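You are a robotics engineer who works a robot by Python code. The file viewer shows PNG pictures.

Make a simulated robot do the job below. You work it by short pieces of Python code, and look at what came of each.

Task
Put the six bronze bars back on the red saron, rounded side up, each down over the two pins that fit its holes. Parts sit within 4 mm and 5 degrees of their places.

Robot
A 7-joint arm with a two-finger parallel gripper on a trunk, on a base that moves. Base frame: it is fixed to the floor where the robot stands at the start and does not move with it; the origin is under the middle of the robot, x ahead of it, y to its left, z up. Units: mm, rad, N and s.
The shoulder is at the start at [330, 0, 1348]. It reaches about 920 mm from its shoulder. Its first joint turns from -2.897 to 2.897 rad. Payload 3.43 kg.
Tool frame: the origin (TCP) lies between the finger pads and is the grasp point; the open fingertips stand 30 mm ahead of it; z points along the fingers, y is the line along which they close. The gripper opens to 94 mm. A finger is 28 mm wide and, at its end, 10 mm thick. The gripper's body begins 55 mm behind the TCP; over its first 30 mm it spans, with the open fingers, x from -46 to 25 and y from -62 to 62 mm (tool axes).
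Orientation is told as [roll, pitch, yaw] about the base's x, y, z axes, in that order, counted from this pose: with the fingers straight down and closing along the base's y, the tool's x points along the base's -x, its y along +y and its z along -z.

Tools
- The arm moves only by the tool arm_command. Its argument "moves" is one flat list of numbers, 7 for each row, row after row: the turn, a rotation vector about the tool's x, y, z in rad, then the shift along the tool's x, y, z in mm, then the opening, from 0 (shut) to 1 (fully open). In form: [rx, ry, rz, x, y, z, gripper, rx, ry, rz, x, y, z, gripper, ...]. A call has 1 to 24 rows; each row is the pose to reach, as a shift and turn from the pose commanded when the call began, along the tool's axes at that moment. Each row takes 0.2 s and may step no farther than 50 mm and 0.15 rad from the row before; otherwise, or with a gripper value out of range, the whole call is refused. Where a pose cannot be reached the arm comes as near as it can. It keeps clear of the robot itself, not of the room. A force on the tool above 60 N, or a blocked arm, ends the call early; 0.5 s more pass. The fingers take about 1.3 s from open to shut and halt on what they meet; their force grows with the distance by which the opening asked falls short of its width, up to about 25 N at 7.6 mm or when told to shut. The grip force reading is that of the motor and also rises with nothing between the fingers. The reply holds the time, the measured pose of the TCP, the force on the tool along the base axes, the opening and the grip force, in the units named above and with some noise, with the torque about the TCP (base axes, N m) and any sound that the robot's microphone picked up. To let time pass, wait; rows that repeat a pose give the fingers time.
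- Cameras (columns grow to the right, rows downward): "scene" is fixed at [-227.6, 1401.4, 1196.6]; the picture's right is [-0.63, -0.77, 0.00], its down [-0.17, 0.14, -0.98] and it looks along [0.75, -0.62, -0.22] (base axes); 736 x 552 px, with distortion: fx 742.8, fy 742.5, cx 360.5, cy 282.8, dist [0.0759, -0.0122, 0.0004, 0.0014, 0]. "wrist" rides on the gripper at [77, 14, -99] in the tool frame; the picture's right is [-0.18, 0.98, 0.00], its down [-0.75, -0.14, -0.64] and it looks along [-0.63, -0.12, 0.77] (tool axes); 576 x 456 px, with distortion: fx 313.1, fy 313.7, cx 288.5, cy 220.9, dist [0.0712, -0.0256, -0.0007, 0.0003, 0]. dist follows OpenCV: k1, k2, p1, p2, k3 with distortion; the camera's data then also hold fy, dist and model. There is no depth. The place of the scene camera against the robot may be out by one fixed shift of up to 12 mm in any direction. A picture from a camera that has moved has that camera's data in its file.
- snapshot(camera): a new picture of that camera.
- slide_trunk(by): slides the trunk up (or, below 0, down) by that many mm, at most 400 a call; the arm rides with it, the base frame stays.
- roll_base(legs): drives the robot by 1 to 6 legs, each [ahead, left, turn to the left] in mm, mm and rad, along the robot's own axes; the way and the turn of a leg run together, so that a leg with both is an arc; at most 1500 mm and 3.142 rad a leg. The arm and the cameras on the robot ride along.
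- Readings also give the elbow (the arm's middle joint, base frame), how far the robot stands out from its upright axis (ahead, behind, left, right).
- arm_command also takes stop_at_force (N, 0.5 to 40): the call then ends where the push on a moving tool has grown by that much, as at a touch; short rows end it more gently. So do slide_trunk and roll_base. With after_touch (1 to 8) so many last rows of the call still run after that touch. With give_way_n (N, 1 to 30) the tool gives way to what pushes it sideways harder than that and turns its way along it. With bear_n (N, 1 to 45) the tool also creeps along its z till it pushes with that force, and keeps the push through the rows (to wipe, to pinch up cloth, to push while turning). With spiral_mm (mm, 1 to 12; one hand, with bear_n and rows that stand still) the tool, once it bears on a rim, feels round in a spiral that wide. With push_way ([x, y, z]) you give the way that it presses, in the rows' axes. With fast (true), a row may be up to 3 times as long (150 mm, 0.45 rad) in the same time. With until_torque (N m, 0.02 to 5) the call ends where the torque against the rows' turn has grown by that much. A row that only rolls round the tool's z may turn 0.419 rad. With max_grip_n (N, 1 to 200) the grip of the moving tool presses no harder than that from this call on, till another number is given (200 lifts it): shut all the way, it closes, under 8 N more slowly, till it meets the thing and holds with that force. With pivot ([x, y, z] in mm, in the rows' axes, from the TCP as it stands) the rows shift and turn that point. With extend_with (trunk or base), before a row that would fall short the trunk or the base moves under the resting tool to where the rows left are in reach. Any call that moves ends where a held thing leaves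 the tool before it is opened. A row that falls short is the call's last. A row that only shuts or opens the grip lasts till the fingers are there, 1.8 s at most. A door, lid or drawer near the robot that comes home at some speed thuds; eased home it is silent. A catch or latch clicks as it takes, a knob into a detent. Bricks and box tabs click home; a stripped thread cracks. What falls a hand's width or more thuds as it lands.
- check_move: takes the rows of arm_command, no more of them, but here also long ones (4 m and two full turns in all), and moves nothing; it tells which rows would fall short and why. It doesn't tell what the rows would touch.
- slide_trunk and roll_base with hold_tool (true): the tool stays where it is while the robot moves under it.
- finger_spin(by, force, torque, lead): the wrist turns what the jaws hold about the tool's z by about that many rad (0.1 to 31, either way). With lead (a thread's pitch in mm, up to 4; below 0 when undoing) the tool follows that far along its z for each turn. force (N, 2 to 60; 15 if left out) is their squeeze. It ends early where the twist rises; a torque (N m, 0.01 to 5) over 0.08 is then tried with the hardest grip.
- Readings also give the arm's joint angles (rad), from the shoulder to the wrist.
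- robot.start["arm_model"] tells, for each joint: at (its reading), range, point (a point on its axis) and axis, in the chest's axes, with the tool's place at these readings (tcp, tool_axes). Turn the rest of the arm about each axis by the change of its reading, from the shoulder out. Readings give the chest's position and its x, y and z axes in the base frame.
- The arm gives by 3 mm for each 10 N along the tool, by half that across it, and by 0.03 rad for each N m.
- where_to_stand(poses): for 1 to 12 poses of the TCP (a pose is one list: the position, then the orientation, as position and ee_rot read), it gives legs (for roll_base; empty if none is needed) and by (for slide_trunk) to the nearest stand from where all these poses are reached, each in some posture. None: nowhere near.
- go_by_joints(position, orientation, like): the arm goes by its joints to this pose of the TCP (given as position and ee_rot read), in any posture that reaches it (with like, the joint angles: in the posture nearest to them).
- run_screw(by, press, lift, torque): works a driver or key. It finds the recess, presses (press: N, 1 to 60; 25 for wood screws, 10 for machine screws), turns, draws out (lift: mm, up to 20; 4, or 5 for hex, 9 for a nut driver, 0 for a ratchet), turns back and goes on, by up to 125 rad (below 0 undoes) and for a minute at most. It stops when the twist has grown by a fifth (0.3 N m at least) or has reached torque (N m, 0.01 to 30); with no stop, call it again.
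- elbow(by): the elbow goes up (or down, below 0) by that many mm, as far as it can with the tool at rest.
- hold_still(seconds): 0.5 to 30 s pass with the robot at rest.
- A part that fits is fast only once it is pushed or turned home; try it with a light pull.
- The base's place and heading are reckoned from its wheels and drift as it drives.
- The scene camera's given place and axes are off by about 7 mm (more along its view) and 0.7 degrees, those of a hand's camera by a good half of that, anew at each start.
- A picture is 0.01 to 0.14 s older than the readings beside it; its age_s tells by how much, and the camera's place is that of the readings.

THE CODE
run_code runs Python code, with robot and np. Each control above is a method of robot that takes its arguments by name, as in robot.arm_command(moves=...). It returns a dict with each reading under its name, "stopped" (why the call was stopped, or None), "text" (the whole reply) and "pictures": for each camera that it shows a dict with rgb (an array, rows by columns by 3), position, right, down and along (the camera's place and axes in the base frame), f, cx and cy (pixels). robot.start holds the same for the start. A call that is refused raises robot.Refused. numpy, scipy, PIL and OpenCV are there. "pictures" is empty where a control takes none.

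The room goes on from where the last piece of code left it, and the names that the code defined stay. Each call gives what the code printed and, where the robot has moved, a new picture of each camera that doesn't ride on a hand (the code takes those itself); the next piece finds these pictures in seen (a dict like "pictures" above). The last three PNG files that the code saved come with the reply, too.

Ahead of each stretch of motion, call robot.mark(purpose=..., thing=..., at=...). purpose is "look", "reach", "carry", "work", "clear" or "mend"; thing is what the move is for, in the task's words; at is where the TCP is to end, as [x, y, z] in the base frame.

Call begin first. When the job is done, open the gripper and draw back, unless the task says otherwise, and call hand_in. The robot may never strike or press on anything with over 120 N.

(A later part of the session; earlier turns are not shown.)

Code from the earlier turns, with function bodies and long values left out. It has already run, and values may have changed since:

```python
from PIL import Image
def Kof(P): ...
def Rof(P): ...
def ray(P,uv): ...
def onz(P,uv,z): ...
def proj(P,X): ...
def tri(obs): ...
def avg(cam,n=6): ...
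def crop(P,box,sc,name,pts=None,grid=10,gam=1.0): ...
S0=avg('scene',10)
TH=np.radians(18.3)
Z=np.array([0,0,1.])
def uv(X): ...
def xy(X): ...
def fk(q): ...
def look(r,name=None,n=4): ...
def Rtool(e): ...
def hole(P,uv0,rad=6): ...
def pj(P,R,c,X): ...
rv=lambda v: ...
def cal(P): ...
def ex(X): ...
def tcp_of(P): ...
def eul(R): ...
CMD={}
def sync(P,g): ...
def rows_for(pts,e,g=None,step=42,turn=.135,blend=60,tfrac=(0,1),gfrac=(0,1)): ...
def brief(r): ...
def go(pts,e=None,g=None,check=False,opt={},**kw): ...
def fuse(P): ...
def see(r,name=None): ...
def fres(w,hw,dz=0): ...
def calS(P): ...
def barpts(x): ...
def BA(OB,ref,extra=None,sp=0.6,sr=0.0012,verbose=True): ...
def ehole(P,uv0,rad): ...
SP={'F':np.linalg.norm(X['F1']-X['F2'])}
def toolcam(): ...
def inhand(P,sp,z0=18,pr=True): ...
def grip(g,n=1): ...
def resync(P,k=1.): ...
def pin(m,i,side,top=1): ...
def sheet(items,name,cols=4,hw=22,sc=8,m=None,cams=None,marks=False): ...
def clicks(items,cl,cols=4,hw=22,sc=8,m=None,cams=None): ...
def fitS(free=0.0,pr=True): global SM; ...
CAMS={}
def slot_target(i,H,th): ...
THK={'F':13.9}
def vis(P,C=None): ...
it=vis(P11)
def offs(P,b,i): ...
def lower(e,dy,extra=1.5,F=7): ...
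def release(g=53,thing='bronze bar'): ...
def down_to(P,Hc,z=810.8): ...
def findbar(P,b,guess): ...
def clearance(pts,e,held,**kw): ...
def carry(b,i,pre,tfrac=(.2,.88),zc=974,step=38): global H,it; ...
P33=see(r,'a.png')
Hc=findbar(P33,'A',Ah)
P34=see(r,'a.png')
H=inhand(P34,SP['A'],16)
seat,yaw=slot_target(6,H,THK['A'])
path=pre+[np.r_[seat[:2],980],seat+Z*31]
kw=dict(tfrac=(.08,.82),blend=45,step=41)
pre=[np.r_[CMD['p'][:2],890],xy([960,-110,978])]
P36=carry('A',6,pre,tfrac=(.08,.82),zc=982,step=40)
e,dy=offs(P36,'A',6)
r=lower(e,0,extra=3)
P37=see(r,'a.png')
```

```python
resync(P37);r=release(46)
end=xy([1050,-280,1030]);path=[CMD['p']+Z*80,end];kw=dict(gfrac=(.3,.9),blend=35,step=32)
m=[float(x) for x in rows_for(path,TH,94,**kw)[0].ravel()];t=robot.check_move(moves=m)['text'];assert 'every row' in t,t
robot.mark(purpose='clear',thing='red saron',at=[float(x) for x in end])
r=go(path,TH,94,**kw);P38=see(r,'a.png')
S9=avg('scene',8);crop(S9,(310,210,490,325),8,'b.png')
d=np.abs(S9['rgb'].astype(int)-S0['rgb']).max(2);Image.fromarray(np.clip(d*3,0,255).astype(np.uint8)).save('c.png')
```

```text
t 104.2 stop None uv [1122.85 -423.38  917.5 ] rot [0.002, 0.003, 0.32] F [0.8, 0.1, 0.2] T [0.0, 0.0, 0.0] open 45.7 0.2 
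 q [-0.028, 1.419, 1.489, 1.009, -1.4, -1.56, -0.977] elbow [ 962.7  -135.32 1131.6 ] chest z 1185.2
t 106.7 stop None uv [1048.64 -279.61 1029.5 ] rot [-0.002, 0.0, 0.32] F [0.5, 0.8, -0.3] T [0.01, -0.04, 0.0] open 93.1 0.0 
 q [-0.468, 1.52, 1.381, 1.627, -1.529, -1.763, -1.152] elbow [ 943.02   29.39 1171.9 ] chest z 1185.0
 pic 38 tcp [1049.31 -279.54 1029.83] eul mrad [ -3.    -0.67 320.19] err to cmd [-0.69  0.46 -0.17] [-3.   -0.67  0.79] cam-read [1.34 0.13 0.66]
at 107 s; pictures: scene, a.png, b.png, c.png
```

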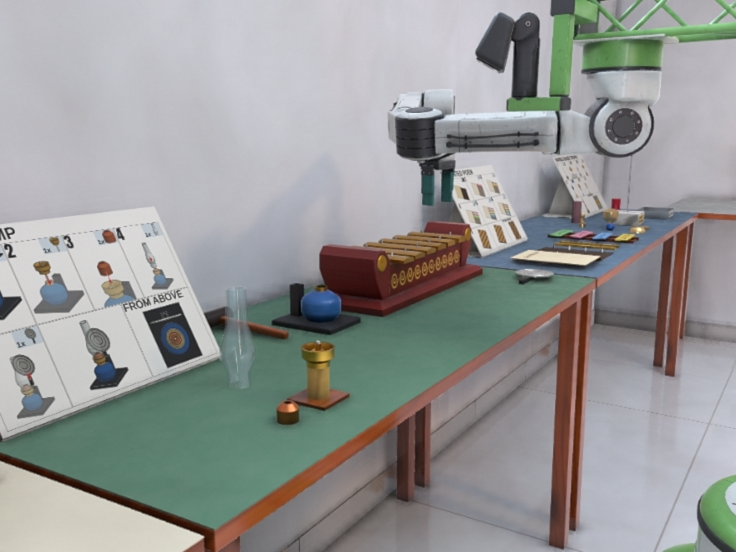

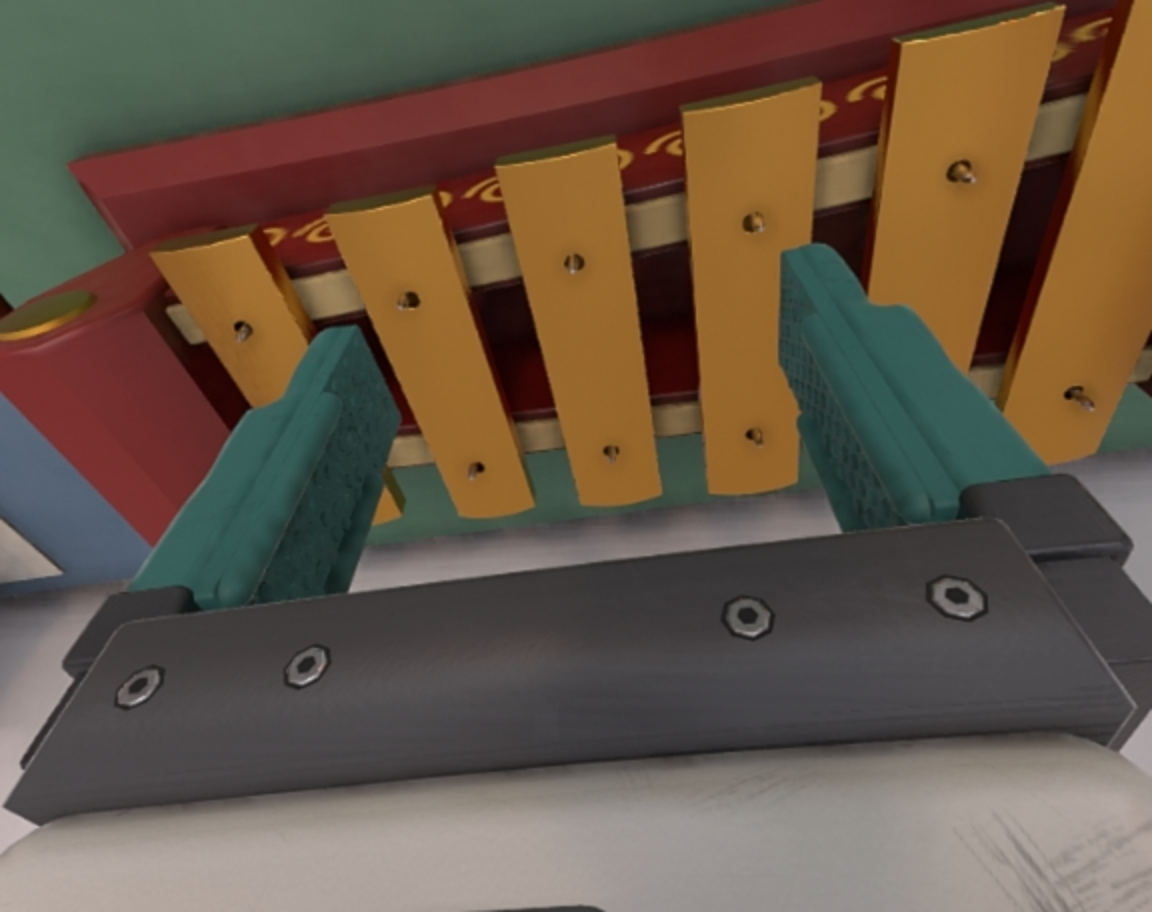

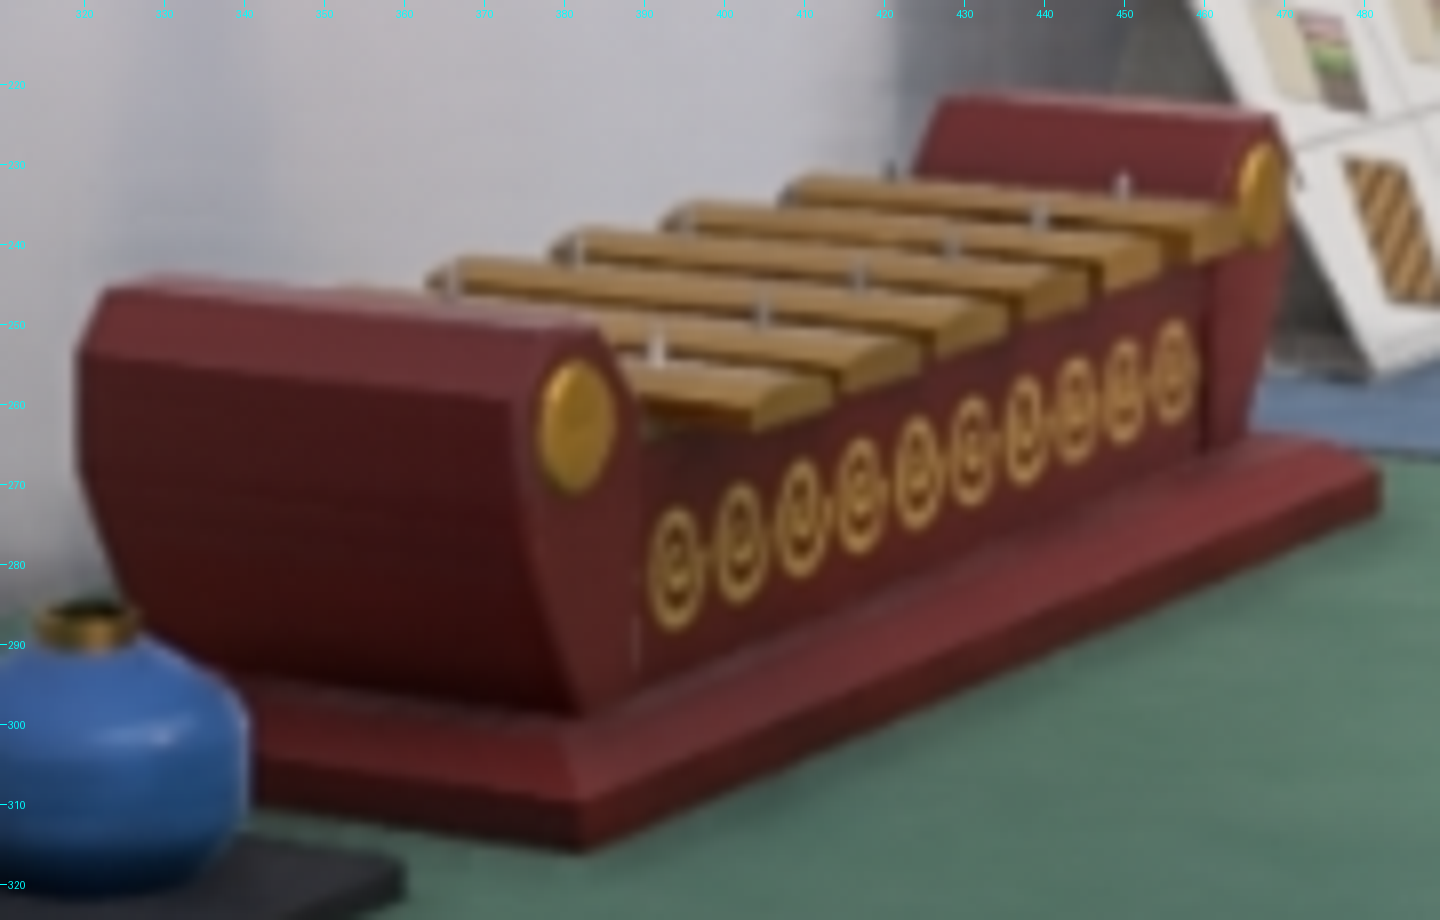

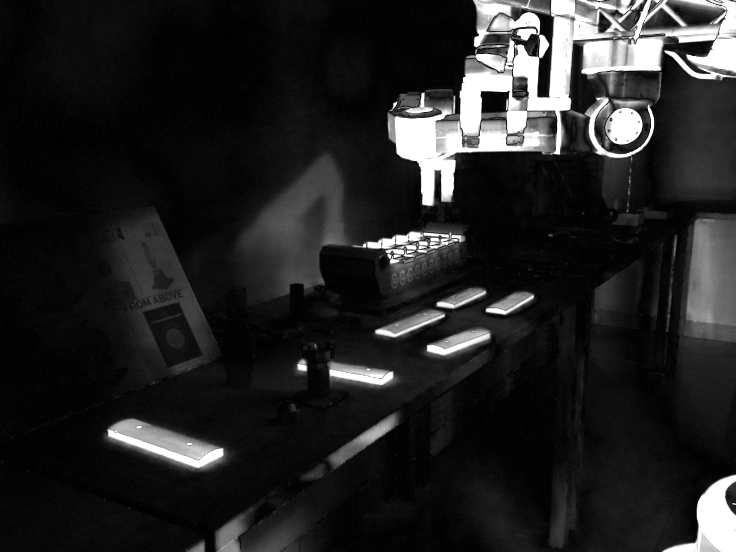

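Request:
hand_in()

```text
Handed in.
```

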